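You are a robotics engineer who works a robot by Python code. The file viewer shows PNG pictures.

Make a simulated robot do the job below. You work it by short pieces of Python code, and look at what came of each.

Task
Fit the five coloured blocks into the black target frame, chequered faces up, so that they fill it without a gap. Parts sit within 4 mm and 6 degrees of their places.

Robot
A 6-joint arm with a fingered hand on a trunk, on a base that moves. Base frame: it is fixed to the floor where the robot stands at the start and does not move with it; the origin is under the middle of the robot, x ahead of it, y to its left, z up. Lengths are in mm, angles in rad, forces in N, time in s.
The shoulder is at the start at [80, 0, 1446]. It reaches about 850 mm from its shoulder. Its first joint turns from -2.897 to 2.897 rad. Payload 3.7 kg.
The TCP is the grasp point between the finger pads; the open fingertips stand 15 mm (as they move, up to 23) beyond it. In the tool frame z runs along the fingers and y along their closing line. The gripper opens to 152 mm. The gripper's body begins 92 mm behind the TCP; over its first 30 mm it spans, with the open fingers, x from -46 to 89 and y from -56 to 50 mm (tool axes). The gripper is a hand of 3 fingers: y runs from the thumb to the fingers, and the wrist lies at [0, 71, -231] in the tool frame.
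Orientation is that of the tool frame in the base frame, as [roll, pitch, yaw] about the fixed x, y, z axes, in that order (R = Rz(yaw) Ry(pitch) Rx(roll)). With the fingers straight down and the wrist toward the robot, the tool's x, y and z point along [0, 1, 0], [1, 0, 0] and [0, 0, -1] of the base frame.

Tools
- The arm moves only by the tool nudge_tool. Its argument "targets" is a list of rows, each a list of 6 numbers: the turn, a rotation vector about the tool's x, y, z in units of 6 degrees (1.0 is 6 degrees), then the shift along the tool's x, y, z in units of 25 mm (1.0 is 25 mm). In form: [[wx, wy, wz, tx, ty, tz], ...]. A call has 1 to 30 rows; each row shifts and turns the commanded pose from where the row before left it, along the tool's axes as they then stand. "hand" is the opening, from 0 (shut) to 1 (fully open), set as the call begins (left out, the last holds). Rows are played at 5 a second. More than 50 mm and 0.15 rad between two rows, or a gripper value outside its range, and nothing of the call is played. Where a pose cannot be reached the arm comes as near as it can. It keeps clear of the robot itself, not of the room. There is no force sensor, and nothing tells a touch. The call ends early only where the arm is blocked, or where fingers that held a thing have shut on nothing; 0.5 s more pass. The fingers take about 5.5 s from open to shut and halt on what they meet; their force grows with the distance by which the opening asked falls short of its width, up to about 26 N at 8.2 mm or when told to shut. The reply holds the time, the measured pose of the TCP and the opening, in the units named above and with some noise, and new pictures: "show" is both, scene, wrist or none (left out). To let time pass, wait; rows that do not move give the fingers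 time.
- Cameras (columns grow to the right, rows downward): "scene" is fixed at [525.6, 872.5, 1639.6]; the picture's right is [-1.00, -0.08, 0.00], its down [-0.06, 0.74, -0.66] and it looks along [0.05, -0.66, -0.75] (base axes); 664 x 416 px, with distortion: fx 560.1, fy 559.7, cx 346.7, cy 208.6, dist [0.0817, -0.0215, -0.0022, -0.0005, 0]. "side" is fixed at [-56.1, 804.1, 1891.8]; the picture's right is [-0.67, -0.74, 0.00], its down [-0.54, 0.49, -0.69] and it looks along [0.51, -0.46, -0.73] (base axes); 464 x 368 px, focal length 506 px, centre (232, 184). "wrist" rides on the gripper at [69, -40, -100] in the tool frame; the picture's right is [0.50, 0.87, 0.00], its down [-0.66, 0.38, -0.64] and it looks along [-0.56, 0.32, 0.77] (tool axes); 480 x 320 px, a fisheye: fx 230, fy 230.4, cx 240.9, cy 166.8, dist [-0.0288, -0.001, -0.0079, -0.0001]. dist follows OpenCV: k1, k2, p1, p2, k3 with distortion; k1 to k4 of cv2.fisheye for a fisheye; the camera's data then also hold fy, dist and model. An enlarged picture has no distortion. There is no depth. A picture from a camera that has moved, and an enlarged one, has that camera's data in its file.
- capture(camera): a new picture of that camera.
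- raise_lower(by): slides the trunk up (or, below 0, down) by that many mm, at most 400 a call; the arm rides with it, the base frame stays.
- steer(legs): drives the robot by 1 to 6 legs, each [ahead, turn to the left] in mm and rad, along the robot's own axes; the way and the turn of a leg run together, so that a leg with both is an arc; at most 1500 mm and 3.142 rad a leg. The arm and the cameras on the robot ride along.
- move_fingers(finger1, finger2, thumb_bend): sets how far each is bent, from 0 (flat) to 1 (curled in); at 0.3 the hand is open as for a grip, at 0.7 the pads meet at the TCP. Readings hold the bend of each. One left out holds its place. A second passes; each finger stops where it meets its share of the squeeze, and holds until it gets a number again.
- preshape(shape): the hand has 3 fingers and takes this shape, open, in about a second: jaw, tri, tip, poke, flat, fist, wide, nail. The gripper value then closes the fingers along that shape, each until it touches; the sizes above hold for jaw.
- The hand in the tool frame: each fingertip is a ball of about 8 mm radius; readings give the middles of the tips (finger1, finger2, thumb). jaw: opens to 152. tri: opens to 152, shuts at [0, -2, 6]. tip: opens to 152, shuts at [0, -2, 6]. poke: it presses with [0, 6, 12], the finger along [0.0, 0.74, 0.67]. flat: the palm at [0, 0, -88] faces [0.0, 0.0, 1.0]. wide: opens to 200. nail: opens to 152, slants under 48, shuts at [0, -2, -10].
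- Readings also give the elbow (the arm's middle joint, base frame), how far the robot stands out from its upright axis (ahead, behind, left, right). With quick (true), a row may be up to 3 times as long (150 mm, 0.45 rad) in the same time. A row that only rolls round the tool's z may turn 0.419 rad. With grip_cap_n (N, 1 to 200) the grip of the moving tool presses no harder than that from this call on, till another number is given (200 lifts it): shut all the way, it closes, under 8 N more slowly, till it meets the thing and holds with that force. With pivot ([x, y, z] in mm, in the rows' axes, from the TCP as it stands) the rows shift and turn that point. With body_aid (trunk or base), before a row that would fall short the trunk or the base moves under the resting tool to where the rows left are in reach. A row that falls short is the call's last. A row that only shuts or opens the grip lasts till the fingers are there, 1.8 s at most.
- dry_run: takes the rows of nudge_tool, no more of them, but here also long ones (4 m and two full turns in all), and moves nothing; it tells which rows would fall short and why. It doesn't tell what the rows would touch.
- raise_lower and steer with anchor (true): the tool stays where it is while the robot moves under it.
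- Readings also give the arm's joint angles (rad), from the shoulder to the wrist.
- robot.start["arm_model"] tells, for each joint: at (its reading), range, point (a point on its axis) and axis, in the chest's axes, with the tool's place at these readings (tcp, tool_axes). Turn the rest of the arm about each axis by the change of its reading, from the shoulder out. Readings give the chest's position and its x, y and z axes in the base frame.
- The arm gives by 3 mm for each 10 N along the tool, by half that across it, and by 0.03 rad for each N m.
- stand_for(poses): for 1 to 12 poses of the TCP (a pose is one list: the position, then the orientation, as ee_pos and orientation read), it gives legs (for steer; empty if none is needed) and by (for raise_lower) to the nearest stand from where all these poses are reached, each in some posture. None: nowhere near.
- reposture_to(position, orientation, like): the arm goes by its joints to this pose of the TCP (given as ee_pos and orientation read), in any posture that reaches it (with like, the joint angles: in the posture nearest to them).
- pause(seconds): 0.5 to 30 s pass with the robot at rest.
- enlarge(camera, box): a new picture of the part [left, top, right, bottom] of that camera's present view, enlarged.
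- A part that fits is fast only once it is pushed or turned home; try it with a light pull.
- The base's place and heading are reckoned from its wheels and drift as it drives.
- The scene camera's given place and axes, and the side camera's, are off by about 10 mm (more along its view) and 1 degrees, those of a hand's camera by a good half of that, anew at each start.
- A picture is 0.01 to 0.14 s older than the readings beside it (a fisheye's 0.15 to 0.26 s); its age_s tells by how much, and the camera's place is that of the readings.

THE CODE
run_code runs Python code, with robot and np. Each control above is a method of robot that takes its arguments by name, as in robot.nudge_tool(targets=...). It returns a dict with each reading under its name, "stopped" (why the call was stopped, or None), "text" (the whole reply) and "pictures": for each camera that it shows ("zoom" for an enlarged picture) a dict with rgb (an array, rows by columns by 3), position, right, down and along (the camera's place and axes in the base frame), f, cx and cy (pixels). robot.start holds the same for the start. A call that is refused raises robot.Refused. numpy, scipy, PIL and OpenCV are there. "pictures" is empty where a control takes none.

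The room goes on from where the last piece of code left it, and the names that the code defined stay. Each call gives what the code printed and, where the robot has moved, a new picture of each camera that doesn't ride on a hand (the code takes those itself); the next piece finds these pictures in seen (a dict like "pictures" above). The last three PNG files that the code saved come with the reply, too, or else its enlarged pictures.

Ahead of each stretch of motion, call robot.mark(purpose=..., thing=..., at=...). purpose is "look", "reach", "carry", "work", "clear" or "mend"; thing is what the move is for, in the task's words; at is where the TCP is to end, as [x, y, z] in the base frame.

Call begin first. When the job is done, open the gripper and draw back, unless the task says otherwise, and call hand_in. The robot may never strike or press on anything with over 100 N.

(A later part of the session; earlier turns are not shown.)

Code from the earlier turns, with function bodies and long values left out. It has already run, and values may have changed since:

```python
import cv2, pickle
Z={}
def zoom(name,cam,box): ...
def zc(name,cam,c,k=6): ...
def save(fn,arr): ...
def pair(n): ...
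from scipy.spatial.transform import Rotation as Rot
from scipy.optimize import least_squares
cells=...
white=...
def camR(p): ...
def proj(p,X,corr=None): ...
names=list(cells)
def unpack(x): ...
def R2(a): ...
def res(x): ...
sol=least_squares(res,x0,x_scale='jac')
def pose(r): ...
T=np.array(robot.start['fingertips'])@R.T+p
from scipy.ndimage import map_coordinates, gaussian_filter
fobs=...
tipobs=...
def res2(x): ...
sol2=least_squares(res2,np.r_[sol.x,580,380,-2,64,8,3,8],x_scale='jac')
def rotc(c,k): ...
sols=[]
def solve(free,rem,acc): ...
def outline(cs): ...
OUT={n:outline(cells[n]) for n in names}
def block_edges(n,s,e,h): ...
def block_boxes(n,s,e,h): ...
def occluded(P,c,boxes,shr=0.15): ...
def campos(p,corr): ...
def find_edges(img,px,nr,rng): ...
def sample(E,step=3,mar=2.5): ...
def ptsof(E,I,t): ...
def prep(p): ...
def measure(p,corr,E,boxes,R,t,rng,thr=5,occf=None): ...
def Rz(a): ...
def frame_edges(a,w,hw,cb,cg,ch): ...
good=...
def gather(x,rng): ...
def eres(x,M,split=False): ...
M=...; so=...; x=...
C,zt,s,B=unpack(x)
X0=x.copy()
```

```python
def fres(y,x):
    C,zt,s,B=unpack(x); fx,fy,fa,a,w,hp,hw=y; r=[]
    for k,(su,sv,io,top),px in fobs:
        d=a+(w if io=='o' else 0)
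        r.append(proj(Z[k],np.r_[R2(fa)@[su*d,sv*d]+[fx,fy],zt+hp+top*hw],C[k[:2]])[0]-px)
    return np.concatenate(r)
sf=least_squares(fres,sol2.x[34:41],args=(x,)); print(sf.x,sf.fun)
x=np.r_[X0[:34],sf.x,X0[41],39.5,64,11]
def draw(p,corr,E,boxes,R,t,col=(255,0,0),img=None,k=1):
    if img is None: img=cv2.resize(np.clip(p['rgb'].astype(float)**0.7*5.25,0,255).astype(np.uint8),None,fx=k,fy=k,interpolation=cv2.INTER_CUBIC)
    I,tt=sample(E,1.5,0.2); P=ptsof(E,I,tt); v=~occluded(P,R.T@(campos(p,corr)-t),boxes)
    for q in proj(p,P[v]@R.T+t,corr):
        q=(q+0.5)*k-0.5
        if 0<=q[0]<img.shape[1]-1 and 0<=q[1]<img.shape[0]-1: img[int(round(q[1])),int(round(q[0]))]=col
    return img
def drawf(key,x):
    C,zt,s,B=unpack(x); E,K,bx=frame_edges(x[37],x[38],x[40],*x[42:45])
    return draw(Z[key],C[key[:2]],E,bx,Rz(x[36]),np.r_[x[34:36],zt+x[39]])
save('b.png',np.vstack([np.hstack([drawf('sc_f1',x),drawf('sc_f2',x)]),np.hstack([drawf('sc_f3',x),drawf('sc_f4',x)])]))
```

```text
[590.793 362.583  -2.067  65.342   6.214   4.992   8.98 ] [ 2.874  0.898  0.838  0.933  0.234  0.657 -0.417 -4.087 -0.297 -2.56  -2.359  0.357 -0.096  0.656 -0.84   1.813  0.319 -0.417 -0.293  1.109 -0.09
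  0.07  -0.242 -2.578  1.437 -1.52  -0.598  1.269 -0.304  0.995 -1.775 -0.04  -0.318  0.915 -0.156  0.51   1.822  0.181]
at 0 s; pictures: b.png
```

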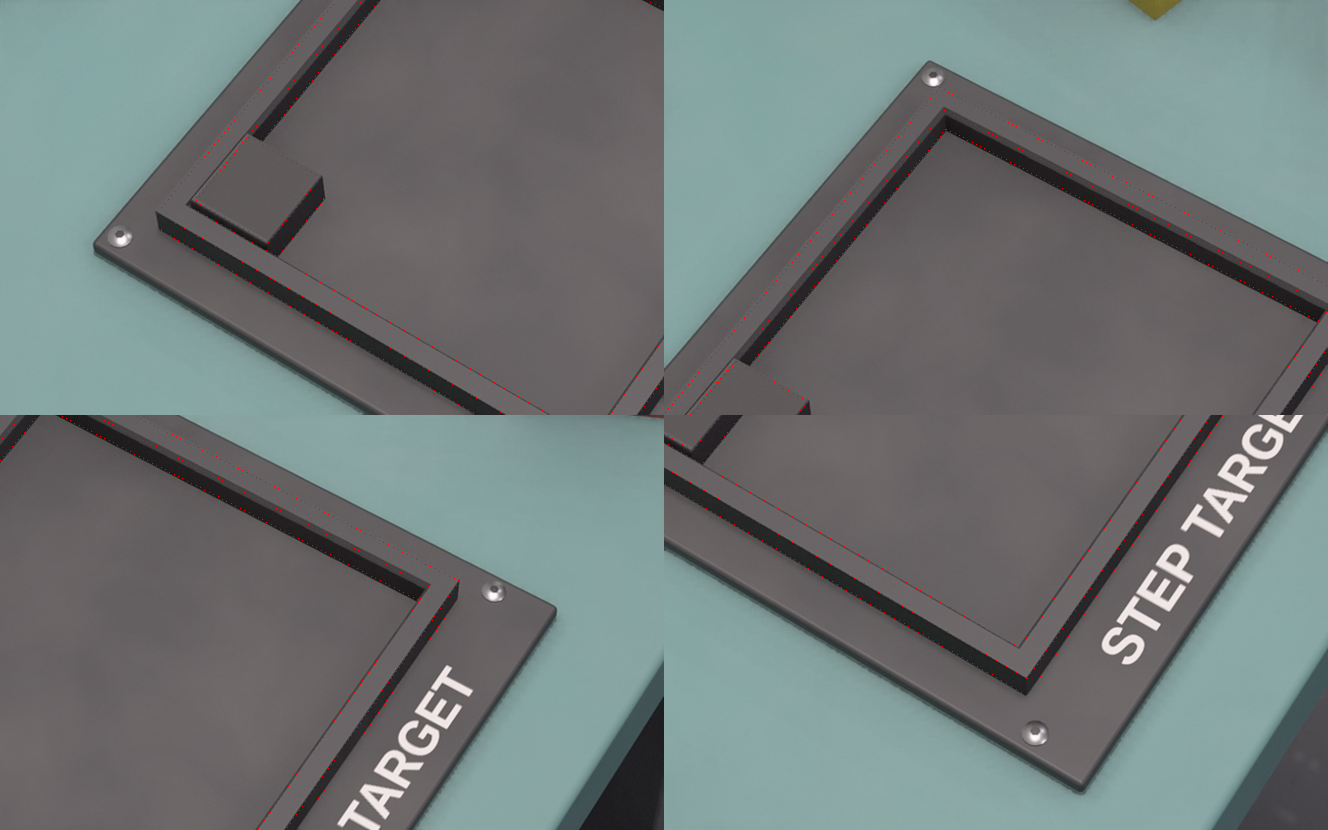

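```python
_eres=eres
def eres2(x,M):
    return np.r_[_eres(x,M),(x[42]-39.5)*0.5,(x[44]-12)*0.5,(x[13]-26)*20]
def robust(r,c=0.7): return r/np.sqrt(np.sqrt(1+(r/c)**2))
def eres3(x,M):
    C,zt,s,B=unpack(x)
    r=[robust(np.concatenate(_eres(x,M,True)))*0.5]
    for c in C.values(): r.append(c[:3]/0.012); r.append(c[3:]/8)
    for k,X,px in tipobs: r.append((proj(Z[k],X,C[k[:2]])[0]-px)/2)
    r.append([(x[43]-64.5),(x[42]-39.5),(x[44]-12),(x[13]-26)/0.02])
    return np.concatenate(r)
good['sc']+=['i0t','i3t']
for rng in(3,3,2):
    M=gather(x,rng); so=least_squares(eres3,x,args=(M,),x_scale='jac'); x=so.x
C,zt,s,B=unpack(x); print(C,zt,s,np.sqrt(np.mean(so.fun**2)),so.fun[-12:]*2)
for n in B: print(n,B[n],np.degrees(B[n][2]))
print(x[34:],np.degrees(x[36]))
for m,r in zip(M,eres(x,M,True)):
    print(m['key'],{str(k):(round(float(r[m['K']==k].mean()),2),round(float(r[m['K']==k].std()),2)) for k in sorted(set(m['K']))})
X0=x.copy(); M0=M
```

```text
{'sc': array([ -0.015,   0.008,  -0.008,  -1.66 ,  -3.696, -13.527]), 'sd': array([-0.01 ,  0.007,  0.002,  3.895, -0.631,  4.286])} 852.1274689442727 25.99298764459333 0.17109019549286544 [ 1.98  -1.03  -1.443 -0.432  0.868  1.071 -2.438  0.024  0.     0.887 -0.401 -0.701]
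green [705.629 201.073  -2.264  35.965] -129.72272717097337
yellow [558.014 226.679  -2.292  27.947] -131.31923296569468
red [428.839 264.439  -1.633  43.912] -93.55369222212978
blue [749.605 333.384  -1.958  20.056] -112.21191479936425
orange [834.606 517.165  -1.957  52.061] -112.14026869631495
[591.354 365.946  -2.067  65.828   5.901   5.093   9.649   0.574  39.943  64.5    11.799] -118.45441759628606
sc_green {'bot': (0.09, 0.09), 'chk': (0.11, 0.41), 'top': (-0.03, 0.47), 'ver': (-0.14, 0.03)}
sd_green {'bot': (-0.16, 0.41), 'chk': (0.14, 0.22), 'top': (0.05, 0.29), 'ver': (0.03, 0.37)}
sc_yellow {'bot': (-0.1, 0.08), 'chk': (-0.04, 0.4), 'top': (0.2, 0.5), 'ver': (0.03, 0.06)}
sd_yellow {'bot': (0.52, 0.89), 'chk': (-0.02, 0.23), 'top': (0.2, 0.37), 'ver': (-0.13, 0.73)}
sc_red {'bot': (0.16, 0.86), 'chk': (-0.16, 0.26), 'top': (-0.23, 0.51), 'ver': (0.19, 0.68)}
sd_red {'bot': (0.1, 0.15), 'chk': (-0.01, 0.26), 'top': (-0.2, 0.27), 'ver': (0.05, 0.37)}
sc_blue {'bot': (0.06, 0.06), 'chk': (-0.18, 0.32), 'top': (0.19, 0.29), 'ver': (0.03, 0.29)}
sd_blue {'bot': (-0.1, 0.19), 'chk': (-0.0, 0.15), 'top': (0.08, 0.2), 'ver': (-0.08, 0.74)}
sc_orange {'bot': (-0.15, 0.18), 'chk': (0.25, 0.25), 'top': (0.07, 0.4), 'ver': (-0.09, 0.17)}
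sd_orange {'bot': (-0.06, 0.14), 'chk': (0.22, 0.11), 'top': (0.11, 0.22), 'ver': (-0.16, 0.82)}
sc_f1 {'c0b': (0.08, 0.03), 'c0t': (0.42, 0.07), 'i0t': (0.18, 0.03), 'i1b': (0.16, 0.0), 'i2b': (-0.26, 0.05), 'i2t': (1.91, 0.02), 'i3t': (0.09, 0.24), 'o0b': (0.23, 0.03), 'o0t': (0.11, 0.02), 'o3b': (-0.0, 0.03), 'o3t': (0.15, 0.08)}
sc_f2 {'c0t': (0.33, 0.0), 'i0t': (0.21, 0.11), 'i1b': (-0.03, 0.06), 'i2b': (-0.31, 0.05), 'i2t': (1.9, 0.04), 'o0b': (0.14, 0.05), 'o0t': (0.2, 0.02)}
sc_f3 {'i0t': (0.13, 0.14), 'i1b': (-0.11, 0.06), 'i2b': (-0.1, 0.03), 'i2t': (1.91, 0.02), 'o0b': (0.04, 0.06), 'o0t': (0.11, 0.02)}
sc_f4 {'c0b': (-0.08, 0.03), 'c0t': (0.29, 0.03), 'i0t': (-0.15, 0.04), 'i3t': (-0.15, 0.2), 'o0b': (-0.17, 0.05), 'o0t': (-0.2, 0.05), 'o3b': (-0.18, 0.04), 'o3t': (0.04, 0.06)}
sd_f1 {'c0b': (-0.06, 0.03), 'c0t': (-0.17, 0.11), 'i1b': (-0.05, 0.03), 'i2b': (-0.03, 0.05), 'i2t': (2.07, 0.04), 'o0b': (-0.14, 0.04), 'o0t': (0.14, 0.04)}
sd_f2 {'c0b': (-0.04, 0.04), 'c0t': (-0.18, 0.1), 'i1b': (0.04, 0.03), 'i2b': (-0.05, 0.05), 'i2t': (2.06, 0.03), 'o0b': (-0.13, 0.03), 'o0t': (0.15, 0.04)}
sd_f3 {'c0b': (-0.07, 0.05), 'c0t': (-0.18, 0.11), 'i1b': (0.03, 0.02), 'o0b': (-0.09, 0.06), 'o0t': (0.13, 0.04)}
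sd_f4 {'c0b': (-0.06, 0.05), 'c0t': (-0.23, 0.14), 'i1b': (0.04, 0.03), 'i2b': (-0.2, 0.0), 'o0b': (-0.1, 0.07), 'o0t': (0.12, 0.04)}
at 0 s; pictures: none, as the robot has not moved
```

```python
def ray(p,px,corr):
    px=np.atleast_2d(np.array(px,float)); m=p.get('model')
    K=np.array([[p['f'],0,p['cx']],[0,p.get('fy',p['f']),p['cy']],[0,0,1.]])
    if m=='fisheye': u=cv2.fisheye.undistortPoints(px[:,None],K,np.array(p['dist']))[:,0]
    elif m=='radial': u=cv2.undistortPoints(px[:,None],K,np.array(p['dist']))[:,0]
    else: u=(px-[p['cx'],p['cy']])/p['f']
    d=Rot.from_rotvec(corr[:3]).inv().apply(np.c_[u,np.ones(len(u))])@camR(p)
    return campos(p,corr),d/np.linalg.norm(d,axis=1)[:,None]
def onz(p,px,corr,z):
    c,d=ray(p,px,corr); return c+d*((z-c[2])/d[:,2])[:,None]
P0=robot.start['pictures']
print('table sc',onz(P0['scene'],[(479,226),(288,141),(63,342),(362,410)],C['sc'],zt))
print('table sd',onz(P0['side'],[(316,269),(265,149),(74,179),(76,317)],C['sd'],zt))
print('toy',onz(P0['side'],[(86,266),(128,267)],C['sd'],zt+10))
print('floor',onz(P0['side'],[(252,311),(128,338),(30,335),(333,280)],C['sd'],0))
for n in names:
    V=OUT[n][0]*26@R2(B[n][2]).T+B[n][:2]; print(n,V.mean(0))
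save('a.png',cv2.resize(np.clip(P0['scene']['rgb'].astype(float)**0.6*9.2,0,255),None,fx=2,fy=2,interpolation=cv2.INTER_LINEAR))
save('b.png',cv2.resize(np.clip(P0['side']['rgb'].astype(float)**0.6*9.2,0,255),None,fx=2,fy=2,interpolation=cv2.INTER_LINEAR))
```

```text
table sc [[ 341.628  176.108  852.127]
 [ 734.667  -42.18   852.127]
 [1014.66   462.395  852.127]
 [ 539.404  541.653  852.127]]
table sd [[ 341.226  173.87   852.127]
 [ 739.261  -40.375  852.127]
 [1015.73   459.735  852.127]
 [ 618.612  678.987  852.127]]
toy [[718.908 591.879 862.127]
 [647.712 516.945 862.127]]
floor [[ 705.762   17.395    0.   ]
 [ 950.052  471.904    0.   ]
 [1225.597  759.876    0.   ]
 [ 579.331 -351.802    0.   ]]
green [734.008 143.69 ]
yellow [566.883 184.263]
red [445.884 224.305]
blue [769.544 285.924]
orange [881.001 470.219]
at 0 s; pictures: a.png, b.png
```

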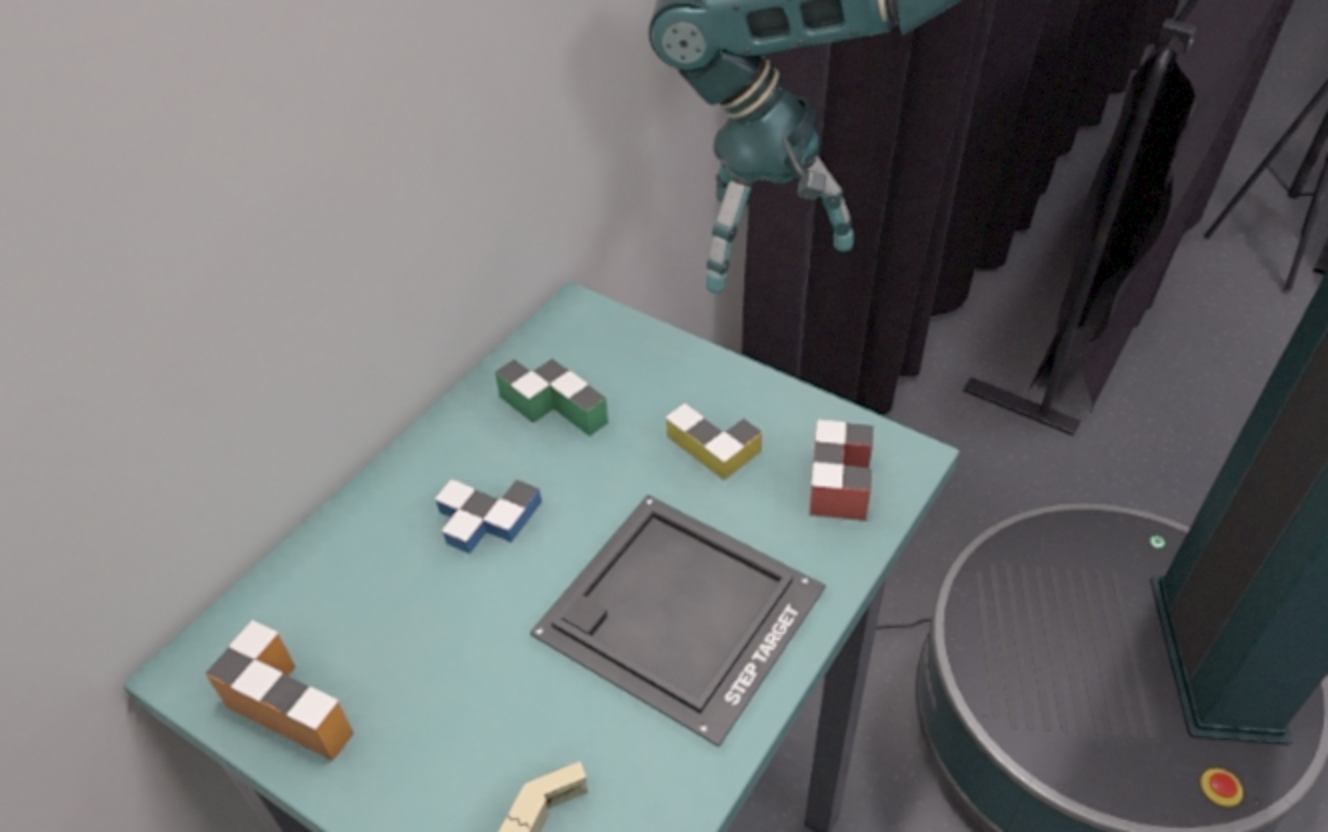

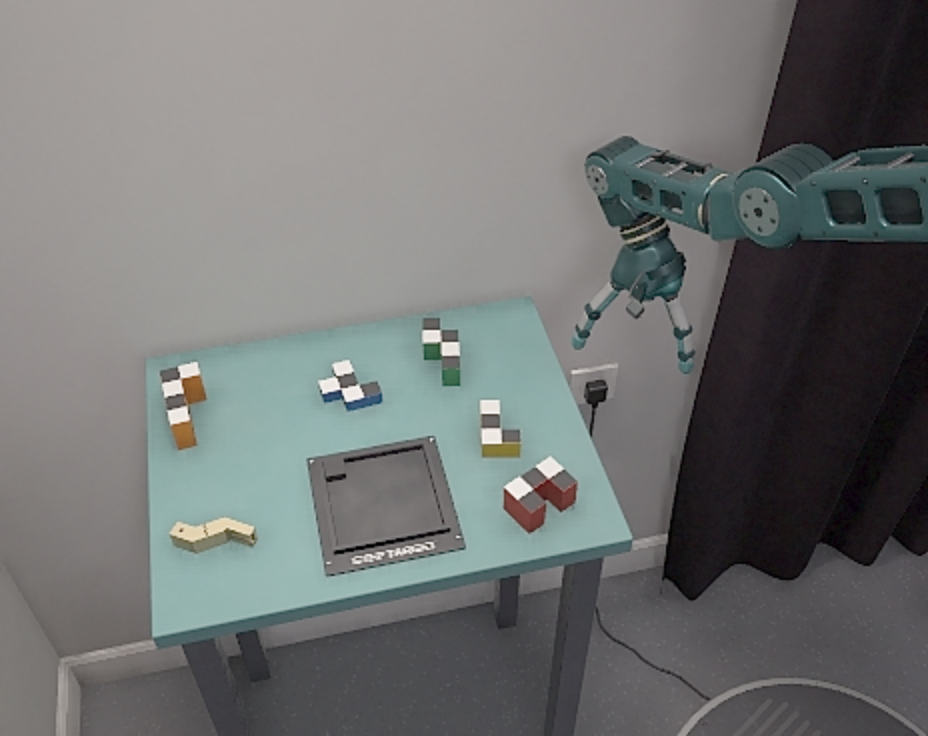

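```python
AM=robot.start['arm_model']; Aat=np.array(AM['at']); Arng=np.array(AM['range']); Apt=np.array(AM['point']); Aax=np.array(AM['axis'])
JI=[0,1,3,4,5,6]
def rodr(a,t):
    K=np.array([[0,-a[2],a[1]],[a[2],0,-a[0]],[-a[1],a[0],0]]); return np.eye(3)+np.sin(t)*K+(1-np.cos(t))*K@K
Aun={j:Aax[j]/np.linalg.norm(Aax[j]) for j in JI}
def fk(q,full=False):
    R=np.eye(3); t=np.zeros(3); ax=[];pt=[]
    for j in JI:
        ax.append(R@Aun[j]); pt.append(R@Apt[j]+t)
        Rj=rodr(Aun[j],q[j]-Aat[j]); t=t+R@(Apt[j]-Rj@Apt[j]); R=R@Rj
    p=R@np.array(AM['tcp'])+t; Rt=R@np.array(AM['tool_axes']).T
    return (p,Rt,np.array(ax),np.array(pt)) if full else (p,Rt)
def ik(p,R,q0,it=40):
    q=np.array(q0,float)
    for _ in range(it):
        pp,RR,ax,pt=fk(q,True); e=np.r_[(p-pp)/300,Rot.from_matrix(R@RR.T).as_rotvec()]
        if np.abs(e).max()<2e-4: return q,True
        J=np.vstack([np.cross(ax,pp-pt).T/300,ax.T]); dq=J.T@np.linalg.solve(J@J.T+1e-4*np.eye(6),e)
        q[JI]+=dq*min(1,0.4/np.abs(dq).max()); q[3]=max(q[3],0.24)
    return q,False
def margin(q): return np.minimum(q-Arng[:,0],Arng[:,1]-q)[JI].min()
def Rdown(psi): # heading of tool y
    return Rz(psi)@np.array([[0,1,0],[1,0,0],[0,0,-1.]])
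for z in(885,960):
    print('z',z,'shoulder 1470')
    for d in range(250,650,50):
        q,ok=ik(np.array([80+d,0,z-1470.]),Rdown(0),Aat); row=[]
        for ps in range(0,181,15):
            q,ok=ik(np.array([80+d,0,z-1470.]),Rdown(np.radians(ps)),q); row.append('%5.2f'%margin(q) if ok else '   - ')
        print(d,' '.join(row),q)
```

```text
z 885 shoulder 1470
250 -0.33 -0.32 -0.27 -0.19 -0.08  0.05  0.19  0.35  0.53  0.65  0.62  0.30 -0.14 [-0.    -0.349  0.     1.971  0.    -0.924 -3.142]
300 -0.29 -0.27 -0.22 -0.14 -0.04  0.08  0.23  0.39  0.55  0.73  0.62  0.27 -0.14 [-0.    -0.203  0.     1.857  0.    -0.956 -3.142]
350 -0.20 -0.18 -0.14 -0.07  0.02  0.14  0.28  0.43  0.59  0.75  0.59  0.25 -0.14 [-0.    -0.057  0.     1.717  0.    -0.962 -3.142]
400 -0.03 -0.02  0.00  0.05  0.13  0.23  0.35  0.49  0.64  0.80  0.59  0.25 -0.14 [-0.     0.091  0.     1.546  0.    -0.939 -3.142]
450    -     -     -     -   0.36  0.38  0.47  0.59  0.72  0.87  0.61  0.25 -0.14 [-0.     0.246  0.     1.336  0.    -0.885 -3.142]
500    -     -     -     -     -     -     -   0.46  0.71  0.86  0.66  0.28 -0.14 [-0.     0.421  0.     1.064  0.    -0.787 -3.142]
550    -     -     -     -     -     -     -     -     -     -   0.38  0.37 -0.14 [-0.     0.665  0.     0.62   0.    -0.587 -3.142]
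600    -     -     -     -     -     -     -     -     -     -     -     -     -  [ 0.001  0.896  0.     0.24   0.025 -0.43  -3.167]
z 960 shoulder 1470
250 -0.62 -0.59 -0.53 -0.43 -0.31 -0.17 -0.02  0.14  0.30  0.38  0.35  0.22 -0.14 [-0.    -0.335  0.     2.246  0.    -1.214 -3.142]
300 -0.57 -0.54 -0.48 -0.38 -0.27 -0.13  0.02  0.17  0.33  0.49  0.47  0.19 -0.14 [-0.    -0.182  0.     2.125  0.    -1.245 -3.142]
350 -0.49 -0.47 -0.41 -0.32 -0.21 -0.08  0.07  0.21  0.37  0.51  0.47  0.18 -0.14 [-0.    -0.036  0.     1.98   0.    -1.246 -3.142]
400 -0.37 -0.36 -0.31 -0.23 -0.13 -0.00  0.13  0.27  0.42  0.56  0.47  0.17 -0.14 [-0.     0.107  0.     1.811  0.    -1.22  -3.142]
450 -0.17 -0.16 -0.13 -0.08 -0.01  0.10  0.22  0.35  0.49  0.62  0.48  0.18 -0.14 [-0.     0.251  0.     1.614  0.    -1.167 -3.142]
500    -     -     -     -   0.25  0.27  0.35  0.47  0.59  0.71  0.51  0.19 -0.14 [-0.     0.403  0.     1.38   0.    -1.085 -3.142]
550    -     -     -     -     -     -     -   0.39  0.70  0.86  0.56  0.22 -0.14 [-0.     0.577  0.     1.079  0.    -0.958 -3.142]
600    -     -     -     -     -     -     -     -     -     -     -   0.31 -0.14 [-0.     0.835  0.     0.575  0.    -0.712 -3.142]
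at 0 s; pictures: none, as the robot has not moved
```

```python
SOL=sols[0]; HGT={'blue':20.,'yellow':28.,'green':36.,'red':44.,'orange':52.}; order=['blue','yellow','green','red','orange']
def H(R,t):
    M=np.eye(4); M[:3,:3]=R; M[:3,3]=t; return M
inv=np.linalg.inv
def ap(Tm,P): return np.asarray(P,float)@Tm[:3,:3].T+Tm[:3,3]
def world(x):
    C,zt,s,B=unpack(x)
    TF=H(Rz(x[36]),[x[34],x[35],zt+x[39]])@H(np.eye(3),[-65,-65,0])  # lattice frame
    TB={n:H(Rz(B[n][2]),[B[n][0],B[n][1],zt]) for n in names}
    return TF,TB
TF,TB=world(X0)
GOAL={n:H(Rz(SOL[n][0]*np.pi/2),[SOL[n][1][0]*26,SOL[n][1][1]*26,0]) for n in names}
# grasp centre in lattice coords, canonical heading of tool y, height of TCP over block bottom
G0={'blue':((39,45.8),90,25),'yellow':((80,5),-90,34),'green':((124,55),0,41),'red':((39,97.8),90,48),'orange':((90,123.8),90,58)}
def gposes(n,k,dps=0):
    c,ps,z=G0[n]; Tg=H(Rdown(np.radians(ps+120*k+dps)),[*c,z])
    return TB[n]@inv(GOAL[n])@Tg, TF@Tg
ds=np.arange(200,661,10); pss=np.arange(0,181,5); dzs=np.arange(-620,-279,20)
TAB=np.full((len(dzs),len(ds),len(pss)),-1.0)
import time; t0=time.time()
for a,dz in enumerate(dzs):
    for b,d in enumerate(ds):
        q=np.array([0,0.2,0,1.5,0,-1.0,-3.14])
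        for c in range(len(pss)-1,-1,-1):
            R=Rdown(np.radians(pss[c])); p=np.array([80+d,0,dz]); w=p+R@[0,71,-231]-[80,0,0]
            if np.linalg.norm(w)>602: break
            q,ok=ik(p,R,q,20)
            if ok: TAB[a,b,c]=margin(q)
print(time.time()-t0)
def marg(Tm,S,zs):
    d=Tm[:2,3]-S; ps=np.arctan2(Tm[1,1],Tm[0,1])-np.arctan2(d[1],d[0]); ps=np.degrees((ps+np.pi)%(2*np.pi)-np.pi)
    co=[(Tm[2,3]-zs-dzs[0])/20,np.full(len(zs),(np.hypot(*d)-200)/10),np.full(len(zs),abs(ps)/5)]
    return map_coordinates(TAB,co,order=1,cval=-1),ps,np.hypot(*d)
zs=np.arange(1200,1481,20.)
def uv2w(u,v): return ap(TF,[u+65,v+65,0])[:2]
for v in range(-150,-451,-50):
    row=[]
    for u in range(-250,451,50):
        S=uv2w(u,v); s_=''
        for n in order:
            best='.'
            for k in range(3):
                a,b=gposes(n,k); ma,pa,_=marg(a,S,zs); mb,pb,_=marg(b,S,zs)
                up=H(np.eye(3),[0,0,45]); ma=np.minimum(ma,marg(up@a,S,zs)[0]); mb=np.minimum(mb,marg(up@b,S,zs)[0])
                if min(ma.max(),mb.max())>0.04:
                    if pa*pb>0: best=n[0].upper()
                    elif best=='.': best=n[0]
            s_+=best
        row.append(s_)
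    print(v,' '.join(row))
print('    ',' '.join('%5d'%u for u in range(-250,451,50)))
print('robot now',ap(inv(TF),[0,0,0])-65)
```

```text
15.910261392593384
-150 .y.r. by.ro ...ro ..g.o ..... ..... ....O ....O ..... ..... .yG.. byG.. byG.. .yG.. .yGr.
-200 by.ro by.ro by.ro ..gro ...ro ...r. ..... ..... ..G.O ..G.. ..G.. .yG.. .yGR. .yG.. .yG..
-250 by.ro by.ro bygro by.ro by.ro b.G.o b.G.. bYGR. bYGR. .YGR. ..GR. .yGR. .yGR. .yG.. .yG..
-300 by.ro by.ro by.ro by.ro byG.o b.G.o bYGR. bYGR. bYGR. bYGR. b.GR. ..GR. .yGR. .yGR. .yG..
-350 by.ro by.ro by.ro by..o byG.o b.G.o b.GR. bYGR. bYGR. bYGR. bYGR. ..GR. .yGR. .yGR. .y.R.
-400 .y.ro by.ro by..o by..o by.Ro b.GRo b.GR. bYGR. bYGR. bYGR. bYGR. ...R. ...R. .y.R. .y.R.
-450 ...r. ...r. .y... .y... .y.R. ...R. b..R. .Y.R. .Y.R. .Y.R. ...R. ...R. ...R. .y.R. .y...
      -250  -200  -150  -100   -50     0    50   100   150   200   250   300   350   400   450
robot now [ 603.495 -345.558 -922.22 ]
at 0 s; pictures: none, as the robot has not moved
```

```python
from scipy.optimize import minimize
Sh=np.array([79.9,0,0.1]); Wp=Apt[5]; El=Apt[3]
L1=np.linalg.norm(El-Sh); L2=np.linalg.norm(Wp-El)
def elev(v): return np.arctan2(v[2],np.hypot(v[0],v[1]))
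e1=elev(El-Sh); e2=elev(Wp-El); e3=elev(Aax[4])
RT0=np.array(AM['tool_axes']).T; Wt=RT0.T@(Wp-AM['tcp']); At=RT0.T@Aun[6]
def aik(p,R):
    w=p+R@Wt-Sh; az=np.arctan2(w[1],w[0]); D=np.linalg.norm(w); Dc=min(D,L1+L2-0.01)
    a1=elev(w)-np.arccos((L1**2+Dc**2-L2**2)/(2*L1*Dc)); fl=np.pi-np.arccos((L1**2+L2**2-Dc**2)/(2*L1*L2))
    a3=a1+fl+e3-e2
    c,s_=np.cos(az),np.sin(az); f=np.array([c*np.cos(a3),s_*np.cos(a3),np.sin(a3)]); l=np.array([-s_,c,0]); u=np.array([-c*np.sin(a3),-s_*np.sin(a3),np.cos(a3)])
    a=R@At; q5=-np.arccos(np.clip(a@f,-1,1)); q4=np.arctan2(a@l,-a@u)
    l2=l*np.cos(q4)+u*np.sin(q4); xt=R[:,0]
    q6=np.arctan2(np.cross(l2,xt)@a,l2@xt)
    return np.array([-az,Aat[1]+a1-e1,0,Aat[3]+fl-(e2-e1),q4,q5,q6]),D
print(aik(*fk(Aat)),aik(*fk(np.array([0.3,0.2,0,1.2,0.5,-1.1,2.0]))),L1,L2)
def zr(r): return -85.7+np.sqrt(99.3**2-(r-46)**2)
FD=np.array([[0.866,0.5],[-0.866,0.5],[0,-1.]])
def tipsof(r): r=np.asarray(r,float); return np.c_[FD*r[:,None],zr(r)]
# contacts in ccw order starting with lone finger: (axis, value, range along, range z)
CON={'blue':[(1,18.6,(35,48),(11,16)),(1,59.4,(61,73),(11,16)),(1,59.4,(13,17),(11,16))],
'yellow':[(1,59.4,(83,92),(20,24)),(1,-7.4,(45,68),(20,24)),(1,-7.4,(94,99),(20,24))],
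'green':[(0,70.6,(61,66),(29,32)),(0,137.4,(20,45),(21,32)),(0,137.4,(70,73),(21,32))],
'red':[(1,70.6,(38,40),(31,39)),(1,111.4,(52,72),(22,39)),(1,111.4,(6,26),(24,39))],
'orange':[(1,96.6,(88,93),(46.5,47.5)),(1,137.4,(100,124),(28,47)),(1,137.4,(50,76),(28,47))]}
def gT(n,k,v): return H(Rot.from_rotvec([v[0],v[1],0]).as_matrix()@Rdown(np.radians(G0[n][1]+120*k)+v[2]),v[3:6]*50)
def fidx(k): return [[2,1,0][(i-k)%3] for i in range(3)]   # finger index for contact i
def jm(Tm,S,z,sg):
    q,D=aik(Tm[:3,3]-[S[0]-79.9,S[1],z],Tm[:3,:3]); q6=(q[6]*sg+1)%(2*np.pi)-1
    return [q[5]+2.007,3.0-q6,(604-D)/100]
def optg(n,k,S,sg,zfix=None,tmax=12,rdev=10):
    A=TB[n]@inv(GOAL[n]); up=H(np.eye(3),[0,0,{'blue':30,'yellow':35,'green':45,'red':50,'orange':58}[n]])
    c,ps,z=G0[n]; r0=np.array({'blue':[27,27,27],'yellow':[55,28,22],'green':[54,28,22],'red':[27,27,27],'orange':[27,27,27]}[n],float); fi=fidx(k)
    def tp(v):
        r=np.zeros(3); r[fi]=v[6:9]*50; return ap(gT(n,k,v),tipsof(r))[fi]
    def eq(v): t=tp(v); return [(t[i,c_[0]]-c_[1])/50 for i,c_ in enumerate(CON[n])]
    def iq(v):
        t=tp(v); o=[]
        for i,c_ in enumerate(CON[n]): a=t[i,1-c_[0]]; o+=[(a-c_[2][0])/50,(c_[2][1]-a)/50,(t[i,2]-c_[3][0])/50,(c_[3][1]-t[i,2])/50]
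        Tg=gT(n,k,v)
        for Tm in(A@Tg,up@A@Tg,TF@Tg,up@TF@Tg): o+=[m-v[10] for m in jm(Tm,S,v[9]*200+1400,sg)]
        o.append(np.radians(tmax)**2-v[0]**2-v[1]**2); return o
    v0=np.r_[0,0,0,np.array([*c,z])/50,r0/50,0 if zfix is None else (zfix-1400)/200,0]
    bd=[(-.6,.6)]*3+[(None,None)]*3+[((r-rdev)/50,(r+rdev)/50) for r in r0]+[(-1.5,0.38) if zfix is None else (v0[9],v0[9]+1e-6),(-2,0.12)]
    so=minimize(lambda v:-v[10]+0.5*(v[0]**2+v[1]**2)+0.3*v[2]**2,v0,constraints=[{'type':'eq','fun':eq},{'type':'ineq','fun':iq}],bounds=bd,method='SLSQP',options={'maxiter':25,'ftol':1e-4})
    return so
t0=time.time()
KS={'blue':2,'yellow':2,'green':0,'red':2,'orange':2}
for (u,v) in[(0,-290),(60,-300),(120,-320),(180,-330),(250,-330)]:
    print(u,v)
    for n in order:
        o=[]
        for k in range(3):
            a,b=gposes(n,k); S=uv2w(u,v); pa=marg(a,S,zs)[1]; pb=marg(b,S,zs)[1]
            sg=-np.sign(np.sin(np.radians(pa))+np.sin(np.radians(pb)))
            so=optg(n,k,S,sg); w=so.x
            if w[10]>-0.1: o.append('k%d sg%d m%.2f tilt%.0f skew%.0f z%.0f'%(k,sg,w[10],np.degrees(np.hypot(*w[:2])),np.degrees(w[2]),w[9]*200+1400))
        print('   ',n,o)
print(time.time()-t0)
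```

```text
(array([ 0.088,  0.874,  0.   ,  0.44 , -0.062, -2.01 , -0.094]), np.float64(604.1024405276403)) (array([ 0.3,  0.2,  0. ,  1.2,  0.5, -1.1,  2. ]), np.float64(539.2466255046551)) 343.10303117285343 264.12423213328987
0 -290
    blue ['k2 sg1 m0.03 tilt9 skew-3 z1430']
    yellow ['k0 sg-1 m0.10 tilt3 skew-12 z1476']
    green ['k0 sg1 m0.06 tilt9 skew-11 z1449', 'k2 sg-1 m0.12 tilt1 skew-2 z1400']
    red ['k1 sg-1 m0.12 tilt7 skew-8 z1476', 'k2 sg1 m-0.00 tilt12 skew-8 z1476']
    orange ['k1 sg-1 m-0.06 tilt12 skew-8 z1476', 'k2 sg1 m-0.02 tilt12 skew-3 z1377']
60 -300
    blue ['k2 sg1 m0.03 tilt9 skew-4 z1406']
    yellow ['k0 sg-1 m0.12 tilt0 skew-2 z1449', 'k1 sg1 m0.05 tilt7 skew-12 z1476']
    green ['k0 sg1 m0.12 tilt6 skew-8 z1442', 'k2 sg-1 m0.12 tilt1 skew-2 z1400']
    red ['k1 sg-1 m0.12 tilt0 skew-2 z1441', 'k2 sg1 m0.09 tilt12 skew-8 z1476']
    orange ['k1 sg-1 m0.06 tilt12 skew-8 z1450']
120 -320
    blue ['k2 sg1 m0.00 tilt7 skew-5 z1350']
    yellow ['k0 sg-1 m0.12 tilt0 skew-2 z1476', 'k1 sg1 m0.12 tilt3 skew-5 z1476']
    green ['k0 sg1 m0.12 tilt4 skew-5 z1411', 'k2 sg-1 m0.12 tilt1 skew-2 z1400']
    red ['k1 sg-1 m0.12 tilt0 skew0 z1441', 'k2 sg1 m0.12 tilt5 skew-7 z1476']
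    orange ['k1 sg-1 m-0.03 tilt8 skew-4 z1388']
180 -330
    blue ['k2 sg1 m-0.01 tilt8 skew-5 z1291']
    yellow ['k0 sg-1 m0.12 tilt7 skew0 z1476', 'k1 sg1 m0.12 tilt0 skew-0 z1476']
    green ['k0 sg1 m0.12 tilt1 skew-5 z1384', 'k2 sg-1 m0.12 tilt1 skew-2 z1400']
    red ['k1 sg-1 m0.12 tilt0 skew0 z1447', 'k2 sg1 m0.12 tilt0 skew-1 z1476']
    orange []
250 -330
    blue ['k2 sg1 m-0.02 tilt8 skew-5 z1203']
    yellow ['k0 sg-1 m0.05 tilt7 skew0 z1476', 'k1 sg1 m-0.07 tilt6 skew0 z1476']
    green ['k0 sg1 m0.12 tilt1 skew-2 z1351', 'k2 sg-1 m0.12 tilt1 skew-2 z1377']
    red ['k1 sg-1 m0.12 tilt0 skew-0 z1444', 'k2 sg1 m0.12 tilt0 skew-1 z1425']
    orange []
3.4247822761535645
at 0 s; pictures: none, as the robot has not moved
```

```python
zoom('sc_leg','scene',[380,215,664,416]); zoom('sd_leg','side',[60,230,330,368])
def bright(a,g=0.55): return np.clip(255*(a/255.)**g,0,255)
save('a.png',cv2.resize(bright(Z['sc_leg']['rgb']),None,fx=1.5,fy=1.5)); save('b.png',cv2.resize(bright(Z['sd_leg']['rgb']),None,fx=2,fy=2))
```

```text
at 0 s; pictures: a.png, b.png
```

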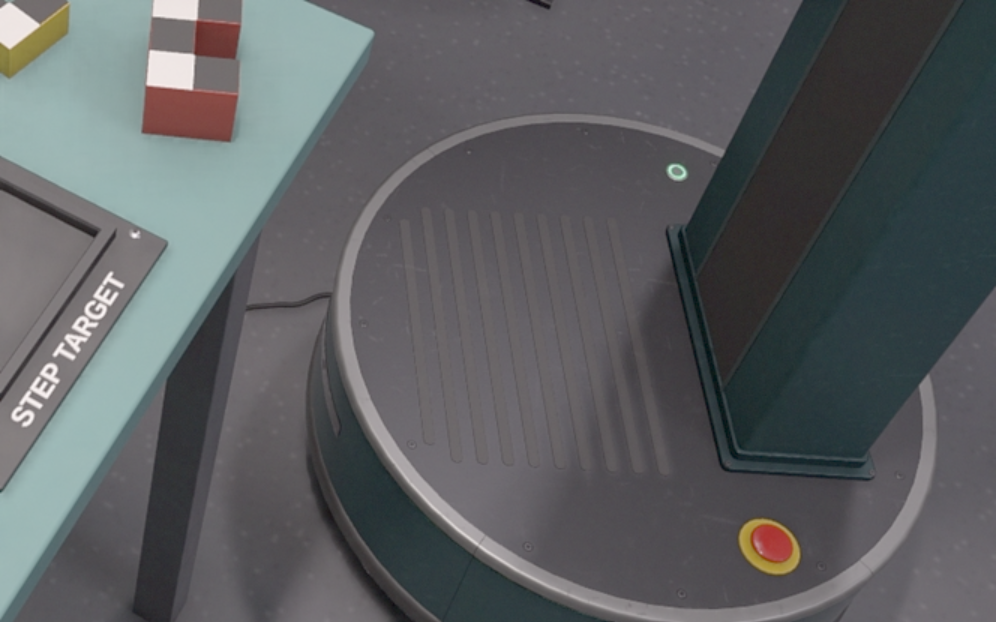

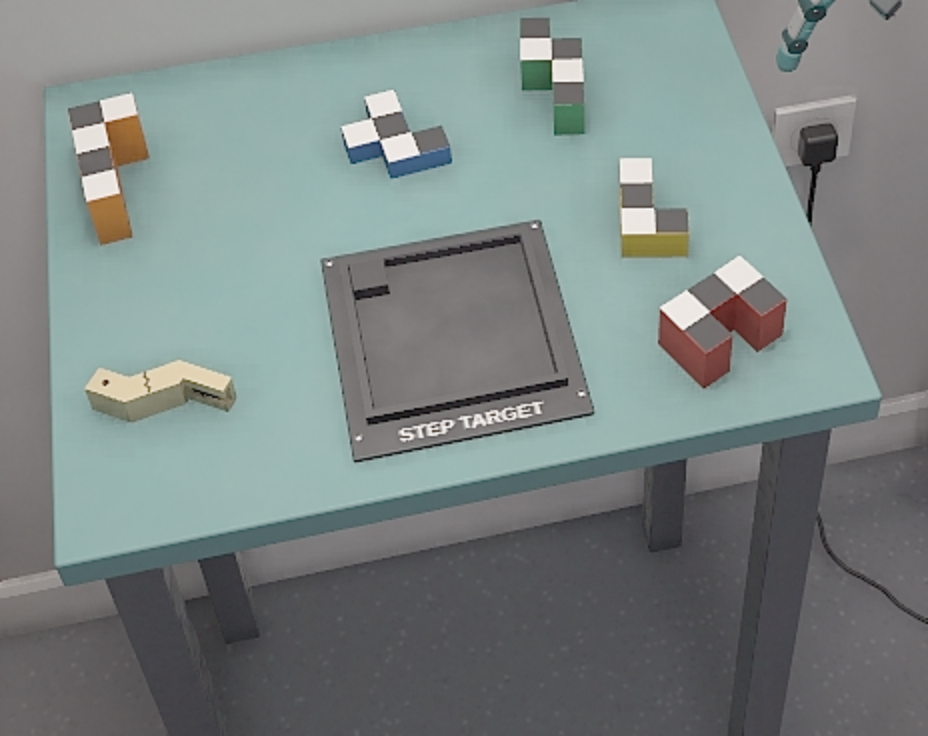

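```python
def w2uv(P): P=np.atleast_2d(P); return ap(inv(TF),np.c_[P[:,:2],np.zeros(len(P))])[:,:2]-65
print('RF leg',w2uv(onz(Z['sc_leg'],np.array([(134,611),(170,624),(187,596)])/1.5,C['sc'],0)))
print('back legs',w2uv(onz(Z['sd_leg'],np.array([(650,552),(681,547),(226,642),(258,637)])/2,C['sd'],0)))
print('table',w2uv(np.array([(341,175),(737,-41),(1015,461),(619,679)])))
rim=np.array([(331,310),(370,190),(460,131),(570,114),(700,138),(936,430),(900,545),(820,610),(520,585),(400,495),(350,400)])/1.5
for h in(200,250,300,350):
    P=onz(Z['sc_leg'],rim,C['sc'],h)[:,:2]; so=least_squares(lambda c:np.linalg.norm(P-c[:2],axis=1)-c[2],[0,0,260]); print(h,so.x,np.std(so.fun))
print(onz(Z['sc_leg'],np.array([(684,230),(737,452),(868,457)])/1.5,C['sc'],280))
print('toy',w2uv(np.array([(719,592),(648,517)])), 'cams',w2uv(np.array([P0['scene']['position'],P0['side']['position']])))
```

```text
RF leg [[238.609 -51.225]
 [246.036 -86.386]
 [279.146 -87.185]]
back legs [[ 236.103  253.925]
 [ 274.383  251.734]
 [-273.835  255.571]
 [-236.913  253.195]]
table [[ 287.163 -129.132]
 [ 288.392  321.945]
 [-285.421  327.179]
 [-288.408 -124.851]]
200 [-12.918 -25.242 275.077] 2.4228818569198447
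250 [  5.664   5.887 265.606] 2.3394585533495365
300 [ 24.246  37.016 256.135] 2.2560352497791407
350 [ 42.829  68.145 246.663] 2.172611946208836
[[ -60.528 -102.235  280.   ]
 [ -59.904  124.29   280.   ]
 [-168.875  121.156  280.   ]]
toy [[-259.564    4.52 ]
 [-159.795  -22.168]] cams [[-414.031 -299.163]
 [ -76.737 -778.002]]
at 0 s; pictures: none, as the robot has not moved
```

```python
def optg(n,k,S,sg,zfix=None,tmax=12,rdev=10,mcap=0.15,wt=0.5):
    A=TB[n]@inv(GOAL[n]); up=H(np.eye(3),[0,0,{'blue':18,'yellow':26,'green':34,'red':42,'orange':50}[n]]); up0=H(np.eye(3),[0,0,12])
    c,ps,z=G0[n]; r0=np.array({'blue':[27,27,27],'yellow':[55,28,22],'green':[54,28,22],'red':[27,27,27],'orange':[27,27,27]}[n],float); fi=fidx(k)
    def tp(v):
        r=np.zeros(3); r[fi]=v[6:9]*50; return ap(gT(n,k,v),tipsof(r))[fi]
    def eq(v): t=tp(v); return [(t[i,c_[0]]-c_[1])/50 for i,c_ in enumerate(CON[n])]
    def ms(v):
        Tg=gT(n,k,v); return np.array([jm(Tm,S,v[9]*200+1400,sg) for Tm in(A@Tg,up0@A@Tg,TF@Tg,up@TF@Tg)])
    def iq(v):
        t=tp(v); o=[]
        for i,c_ in enumerate(CON[n]): a=t[i,1-c_[0]]; o+=[(a-c_[2][0])/50,(c_[2][1]-a)/50,(t[i,2]-c_[3][0])/50,(c_[3][1]-t[i,2])/50]
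        o+=list(ms(v).ravel()-v[10]); o.append(np.radians(tmax)**2-v[0]**2-v[1]**2); return o
    v0=np.r_[0,0,0,np.array([*c,z])/50,r0/50,0 if zfix is None else (zfix-1400)/200,0]
    bd=[(-.6,.6)]*3+[(None,None)]*3+[((r-rdev)/50,(r+rdev)/50) for r in r0]+[(-1.5,0.38) if zfix is None else (v0[9],v0[9]+1e-6),(-2,mcap)]
    so=minimize(lambda v:-v[10]+wt*(v[0]**2+v[1]**2)+0.3*v[2]**2+0.02*((v[6:9]-r0/50)**2).sum(),v0,constraints=[{'type':'eq','fun':eq},{'type':'ineq','fun':iq}],bounds=bd,method='SLSQP',options={'maxiter':80,'ftol':1e-6})
    so.ms=ms(so.x); so.tp=tp(so.x); return so
for v in(-230,-260,-290,-320):
  for u in(-60,-20,20,60,100):
    o=[]
    for n,k,sg in[('blue',2,1),('blue',1,-1),('yellow',0,-1),('green',2,-1),('red',1,-1),('orange',1,-1),('orange',2,1)]:
        w=optg(n,k,uv2w(u,v),sg,tmax=16).x
        o.append('%s%d %5.2f t%2.0f s%3.0f z%.0f'%(n[0],k,w[10],np.degrees(np.hypot(*w[:2])),np.degrees(w[2]),w[9]*200+1400))
    print('%4d %4d'%(u,v),' | '.join(o))
```

```text
-60 -230 b2  0.09 t 6 s -4 z1476 | b1 -0.41 t 8 s -6 z1144 | y0 -0.24 t11 s-12 z1224 | g2  0.15 t 1 s -9 z1476 | r1 -0.06 t16 s -8 z1476 | o1 -0.06 t16 s -8 z1476 | o2  0.15 t 7 s -4 z1463
 -20 -230 b2  0.10 t 6 s -5 z1476 | b1 -0.35 t 8 s -6 z1139 | y0 -0.13 t 0 s-12 z1476 | g2  0.15 t 0 s -3 z1435 | r1  0.14 t16 s -7 z1476 | o1  0.06 t16 s -8 z1476 | o2  0.15 t 7 s -4 z1440
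  20 -230 b2  0.12 t 6 s -6 z1476 | b1 -0.30 t 7 s -6 z1122 | y0  0.15 t 2 s -3 z1476 | g2  0.15 t 0 s -3 z1400 | r1  0.13 t10 s -4 z1476 | o1  0.14 t13 s -8 z1476 | o2  0.15 t11 s -4 z1425
  60 -230 b2  0.15 t 7 s -6 z1476 | b1 -0.28 t 8 s -2 z1105 | y0  0.15 t 0 s -2 z1454 | g2  0.15 t 0 s -3 z1400 | r1  0.14 t 5 s -0 z1476 | o1  0.12 t 5 s -8 z1476 | o2  0.09 t10 s -2 z1398
 100 -230 b2  0.15 t 6 s -2 z1470 | b1 -0.37 t 6 s -6 z1287 | y0  0.15 t 0 s -2 z1476 | g2  0.15 t 0 s -3 z1400 | r1  0.15 t 1 s  2 z1476 | o1  0.11 t 2 s -6 z1476 | o2  0.01 t10 s -0 z1366
 -60 -260 b2  0.10 t 9 s -3 z1459 | b1 -0.41 t 8 s -6 z1121 | y0 -0.19 t11 s-12 z1226 | g2  0.15 t 1 s -7 z1476 | r1  0.03 t16 s -8 z1476 | o1 -0.09 t16 s -8 z1476 | o2  0.15 t14 s -5 z1447
 -20 -260 b2  0.11 t 9 s -3 z1460 | b1 -0.35 t 8 s -6 z1117 | y0 -0.08 t 0 s-12 z1476 | g2  0.15 t 0 s -3 z1400 | r1  0.15 t13 s -8 z1476 | o1  0.03 t16 s -8 z1476 | o2  0.13 t16 s -3 z1435
  20 -260 b2  0.12 t 9 s -3 z1458 | b1 -0.31 t 7 s -6 z1101 | y0  0.15 t 2 s -4 z1476 | g2  0.15 t 0 s -3 z1400 | r1  0.15 t 5 s -8 z1476 | o1  0.15 t15 s -8 z1476 | o2  0.07 t14 s -2 z1408
  60 -260 b2  0.13 t 9 s -4 z1451 | b1 -0.30 t 8 s -2 z1100 | y0  0.15 t 0 s -2 z1450 | g2  0.15 t 0 s -3 z1400 | r1  0.15 t 2 s -2 z1476 | o1  0.14 t 7 s -8 z1476 | o2  0.00 t13 s -1 z1377
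 100 -260 b2  0.13 t 8 s -4 z1440 | b1 -0.36 t 8 s -6 z1246 | y0  0.15 t 0 s -2 z1476 | g2  0.15 t 0 s -3 z1400 | r1  0.15 t 0 s -0 z1472 | o1  0.09 t 7 s -4 z1465 | o2 -0.08 t13 s -1 z1341
 -60 -290 b2  0.06 t 9 s -3 z1420 | b1 -0.43 t 8 s -6 z1100 | y0 -0.15 t11 s-12 z1226 | g2  0.15 t 0 s -6 z1452 | r1  0.12 t16 s -8 z1476 | o1 -0.11 t16 s -8 z1476 | o2  0.08 t16 s -5 z1419
 -20 -290 b2  0.07 t 9 s -3 z1422 | b1 -0.37 t 8 s -6 z1100 | y0 -0.05 t 0 s-12 z1476 | g2  0.15 t 0 s -3 z1400 | r1  0.15 t10 s -8 z1476 | o1  0.04 t16 s -8 z1476 | o2  0.04 t16 s -3 z1401
  20 -290 b2  0.08 t 9 s -3 z1419 | b1 -0.34 t 7 s -6 z1100 | y0  0.15 t 3 s -5 z1476 | g2  0.15 t 0 s -3 z1400 | r1  0.15 t 3 s -6 z1476 | o1  0.15 t15 s -8 z1476 | o2 -0.02 t16 s -0 z1379
  60 -290 b2  0.08 t 9 s -4 z1412 | b1 -0.33 t 7 s -4 z1100 | y0  0.15 t 0 s -2 z1443 | g2  0.15 t 0 s -3 z1400 | r1  0.15 t 1 s -1 z1476 | o1  0.12 t12 s -7 z1455 | o2 -0.09 t16 s  0 z1348
 100 -290 b2  0.09 t 8 s -4 z1400 | b1 -0.35 t 8 s -6 z1211 | y0  0.15 t 0 s -2 z1468 | g2  0.15 t 0 s -3 z1400 | r1  0.15 t 0 s -0 z1455 | o1  0.06 t10 s -3 z1438 | o2 -0.18 t16 s  0 z1308
 -60 -320 b2  0.02 t 9 s -3 z1372 | b1 -0.48 t 8 s -6 z1100 | y0 -0.11 t11 s-12 z1224 | g2  0.15 t 1 s -6 z1410 | r1  0.15 t14 s -8 z1476 | o1 -0.07 t16 s -8 z1476 | o2 -0.00 t16 s -4 z1380
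 -20 -320 b2  0.03 t 9 s -3 z1375 | b1 -0.42 t 8 s -6 z1100 | y0 -0.03 t 0 s-12 z1476 | g2  0.15 t 0 s -3 z1400 | r1  0.15 t 7 s -8 z1476 | o1  0.05 t16 s -8 z1476 | o2 -0.05 t16 s -2 z1361
  20 -320 b2  0.03 t 9 s -3 z1372 | b1 -0.37 t 8 s -6 z1100 | y0  0.15 t 3 s -7 z1476 | g2  0.15 t 0 s -3 z1400 | r1  0.15 t 2 s -5 z1476 | o1  0.11 t16 s -8 z1452 | o2 -0.11 t16 s  0 z1335
  60 -320 b2  0.04 t 8 s -4 z1363 | b1 -0.34 t 7 s -6 z1100 | y0  0.15 t 0 s -2 z1463 | g2  0.15 t 0 s -3 z1400 | r1  0.15 t 0 s -0 z1459 | o1  0.09 t14 s -6 z1424 | o2 -0.19 t16 s  0 z1298
 100 -320 b2  0.04 t 8 s -4 z1350 | b1 -0.35 t 8 s -6 z1173 | y0  0.15 t 0 s -2 z1456 | g2  0.15 t 0 s -3 z1400 | r1  0.15 t 0 s -0 z1438 | o1  0.04 t13 s -3 z1404 | o2 -0.30 t16 s  1 z1249
at 0 s; pictures: none, as the robot has not moved
```

```python
S=uv2w(55,-255); KK={'blue':(2,1),'yellow':(0,-1),'green':(2,-1),'red':(1,-1),'orange':(1,-1)}
GR={}
for n in order:
    so=optg(n,KK[n][0],S,KK[n][1],zfix=1460); w=so.x; GR[n]=so
    print(n,'m %.2f tilt %.1f skew %.1f'%(w[10],np.degrees(np.hypot(*w[:2])),np.degrees(w[2])),'r',w[6:9]*50,'fingers',fidx(KK[n][0])); print(so.tp.ravel()); print(so.ms.ravel())
rs=[robot.capture(camera='side') for _ in range(6)]
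print(rs[0].keys()); print([(r.get('ee_pos'),r.get('orientation')) for r in rs])
def row(Ta,Tb):
    D=inv(Ta)@Tb; return list(np.r_[Rot.from_matrix(D[:3,:3]).as_rotvec()/np.radians(6),D[:3,3]/25])
def Tof(r): p,R=pose(r); return H(R,p)
Tc=Tof(robot.start)
hv=X0[36]+np.pi/2
Tstand=H(Rz(hv),[*uv2w(55,-335),14])
for n in order:
    Tg=gT(n,KK[n][0],GR[n].x)
    for Tm in(TB[n]@inv(GOAL[n])@Tg,TF@Tg):
        r=robot.dry_run(targets=[row(Tc,inv(Tstand)@Tm)]); print(n,r['text'][:400].replace('\n',' | '))
```

```text
blue m 0.12 tilt 9.0 skew -2.9 r [28.251 27.614 23.454] fingers [1, 0, 2]
[35.    18.6   15.811 61.    59.4   16.    17.    59.4   11.   ]
[0.21  2.411 0.125 0.144 2.39  0.194 0.695 0.623 1.969 0.631 0.598 2.118]
yellow m 0.15 tilt 0.0 skew -1.6 r [56.028 22.683 20.606] fingers [2, 1, 0]
[83.    59.4   20.916 61.498 -7.4   23.166 99.    -7.4   23.708]
[0.237 1.5   1.265 0.203 1.47  1.35  1.039 0.284 2.419 0.945 0.254 2.66 ]
green m 0.15 tilt 0.4 skew -2.8 r [57.345 20.766 17.552] fingers [1, 0, 2]
[ 70.6    61.     29.    137.4    39.777  31.108 137.4    73.     32.   ]
[0.983 0.653 0.562 0.938 0.628 0.635 0.806 0.636 2.223 0.688 0.575 2.513]
red m 0.15 tilt 6.8 skew 0.0 r [32.346 17.    17.   ] fingers [0, 2, 1]
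[ 38.     70.6    31.     52.164 111.4    36.597  22.923 111.4    33.139]
[1.13  0.161 2.251 1.086 0.146 2.359 0.253 1.338 1.478 0.146 1.218 1.779]
orange m 0.10 tilt 7.6 skew -8.3 r [28.399 34.332 20.535] fingers [0, 2, 1]
[ 88.     96.6    46.5   124.    137.4    47.     76.    137.4    44.128]
[1.268 0.123 0.318 1.216 0.102 0.386 0.229 1.224 1.439 0.102 1.082 1.775]
dict_keys(['stopped', 'text', 'taken', 'pictures'])
[(None, None), (None, None), (None, None), (None, None), (None, None), (None, None)]
blue every row is in reach | fingertips at the last pose, as now bent (base frame): [[599.0, 121.0, 864.0], [533.0, -10.0, 864.0], [455.0, 111.0, 845.0]]
blue would fall short: row 1 (row 1: joint 5 at its end (1 is at the shoulder); short by 257.0 mm and 2.129 rad; another posture of the arm reaches the last pose; with body_aid the robot looks for a place from which the rows are in reach) | fingertips at the last pose, as now bent (base frame): [[356.0, 9.0, 870.0], [234.0, 88.0, 869.0], [363.0, 153.0, 850.0]]
yellow would fall short: row 1 (row 1: joint 5 at its end (1 is at the shoulder); short by 153.0 mm and 1.274 rad; another posture of the arm reaches the last pose; with body_aid the robot looks for a place from which the rows are in reach) | fingertips at the last pose, as now bent (base frame): [[333.0, -34.0, 866.0], [475.0, -70.0, 866.0], [373.0, -174.0, 866.0]]
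yellow would fall short: row 1 (row 1: joint 5 at its end (1 is at the shoulder); short by 276.0 mm and 3.072 rad; no clear posture reaches the last pose from here; it does with the base 100.0 mm ahead and 0.0 to the left; it does with the tool turned by [0.0, -0.262, 0.0] rad about the base axes; with body_aid the robot looks for a place from which the rows are in reach) | fingertips at the last pose, as 
green every row is in reach | fingertips at the last pose, as now bent (base frame): [[481.0, -120.0, 873.0], [582.0, -15.0, 874.0], [622.0, -155.0, 873.0]]
green would fall short: row 1 (row 1: joint 5 at its end (1 is at the shoulder); short by 211.0 mm and 2.513 rad; another posture of the arm reaches the last pose; with body_aid the robot looks for a place from which the rows are in reach) | fingertips at the last pose, as now bent (base frame): [[254.0, -48.0, 879.0], [333.0, 75.0, 880.0], [399.0, -54.0, 878.0]]
red would fall short: row 1 (row 1: joint 5 at its end (1 is at the shoulder); short by 246.0 mm and 2.478 rad; the last pose is in reach with the trunk moved by -100.0 mm; with body_aid the robot looks for a place from which the rows are in reach) | fingertips at the last pose, as now bent (base frame): [[226.0, -161.0, 875.0], [310.0, -41.0, 868.0], [371.0, -173.0, 885.0]]
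red would fall short: row 1 (row 1: joint 5 at its end (1 is at the shoulder); short by 207.0 mm and 2.059 rad; another posture of the arm reaches the last pose; with body_aid the robot looks for a place from which the rows are in reach) | fingertips at the last pose, as now bent (base frame): [[289.0, 82.0, 880.0], [416.0, 154.0, 873.0], [415.0, 10.0, 890.0]]
orange would fall short: row 1 (row 1: joint 6 at its end (1 is at the shoulder); short by 24.0 mm and 0.175 rad; another posture of the arm reaches the last pose; with body_aid the robot looks for a place from which the rows are in reach) | fingertips at the last pose, as now bent (base frame): [[540.0, 221.0, 893.0], [472.0, 350.0, 878.0], [617.0, 345.0, 896.0]]
orange would fall short: row 1 (row 1: joint 5 at its end (1 is at the shoulder); short by 156.0 mm and 1.885 rad; another posture of the arm reaches the last pose; with body_aid the robot looks for a place from which the rows are in reach) | fingertips at the last pose, as now bent (base frame): [[312.0, 40.0, 899.0], [447.0, 93.0, 883.0], [427.0, -50.0, 901.0]]
at 0 s; pictures: scene, side
```

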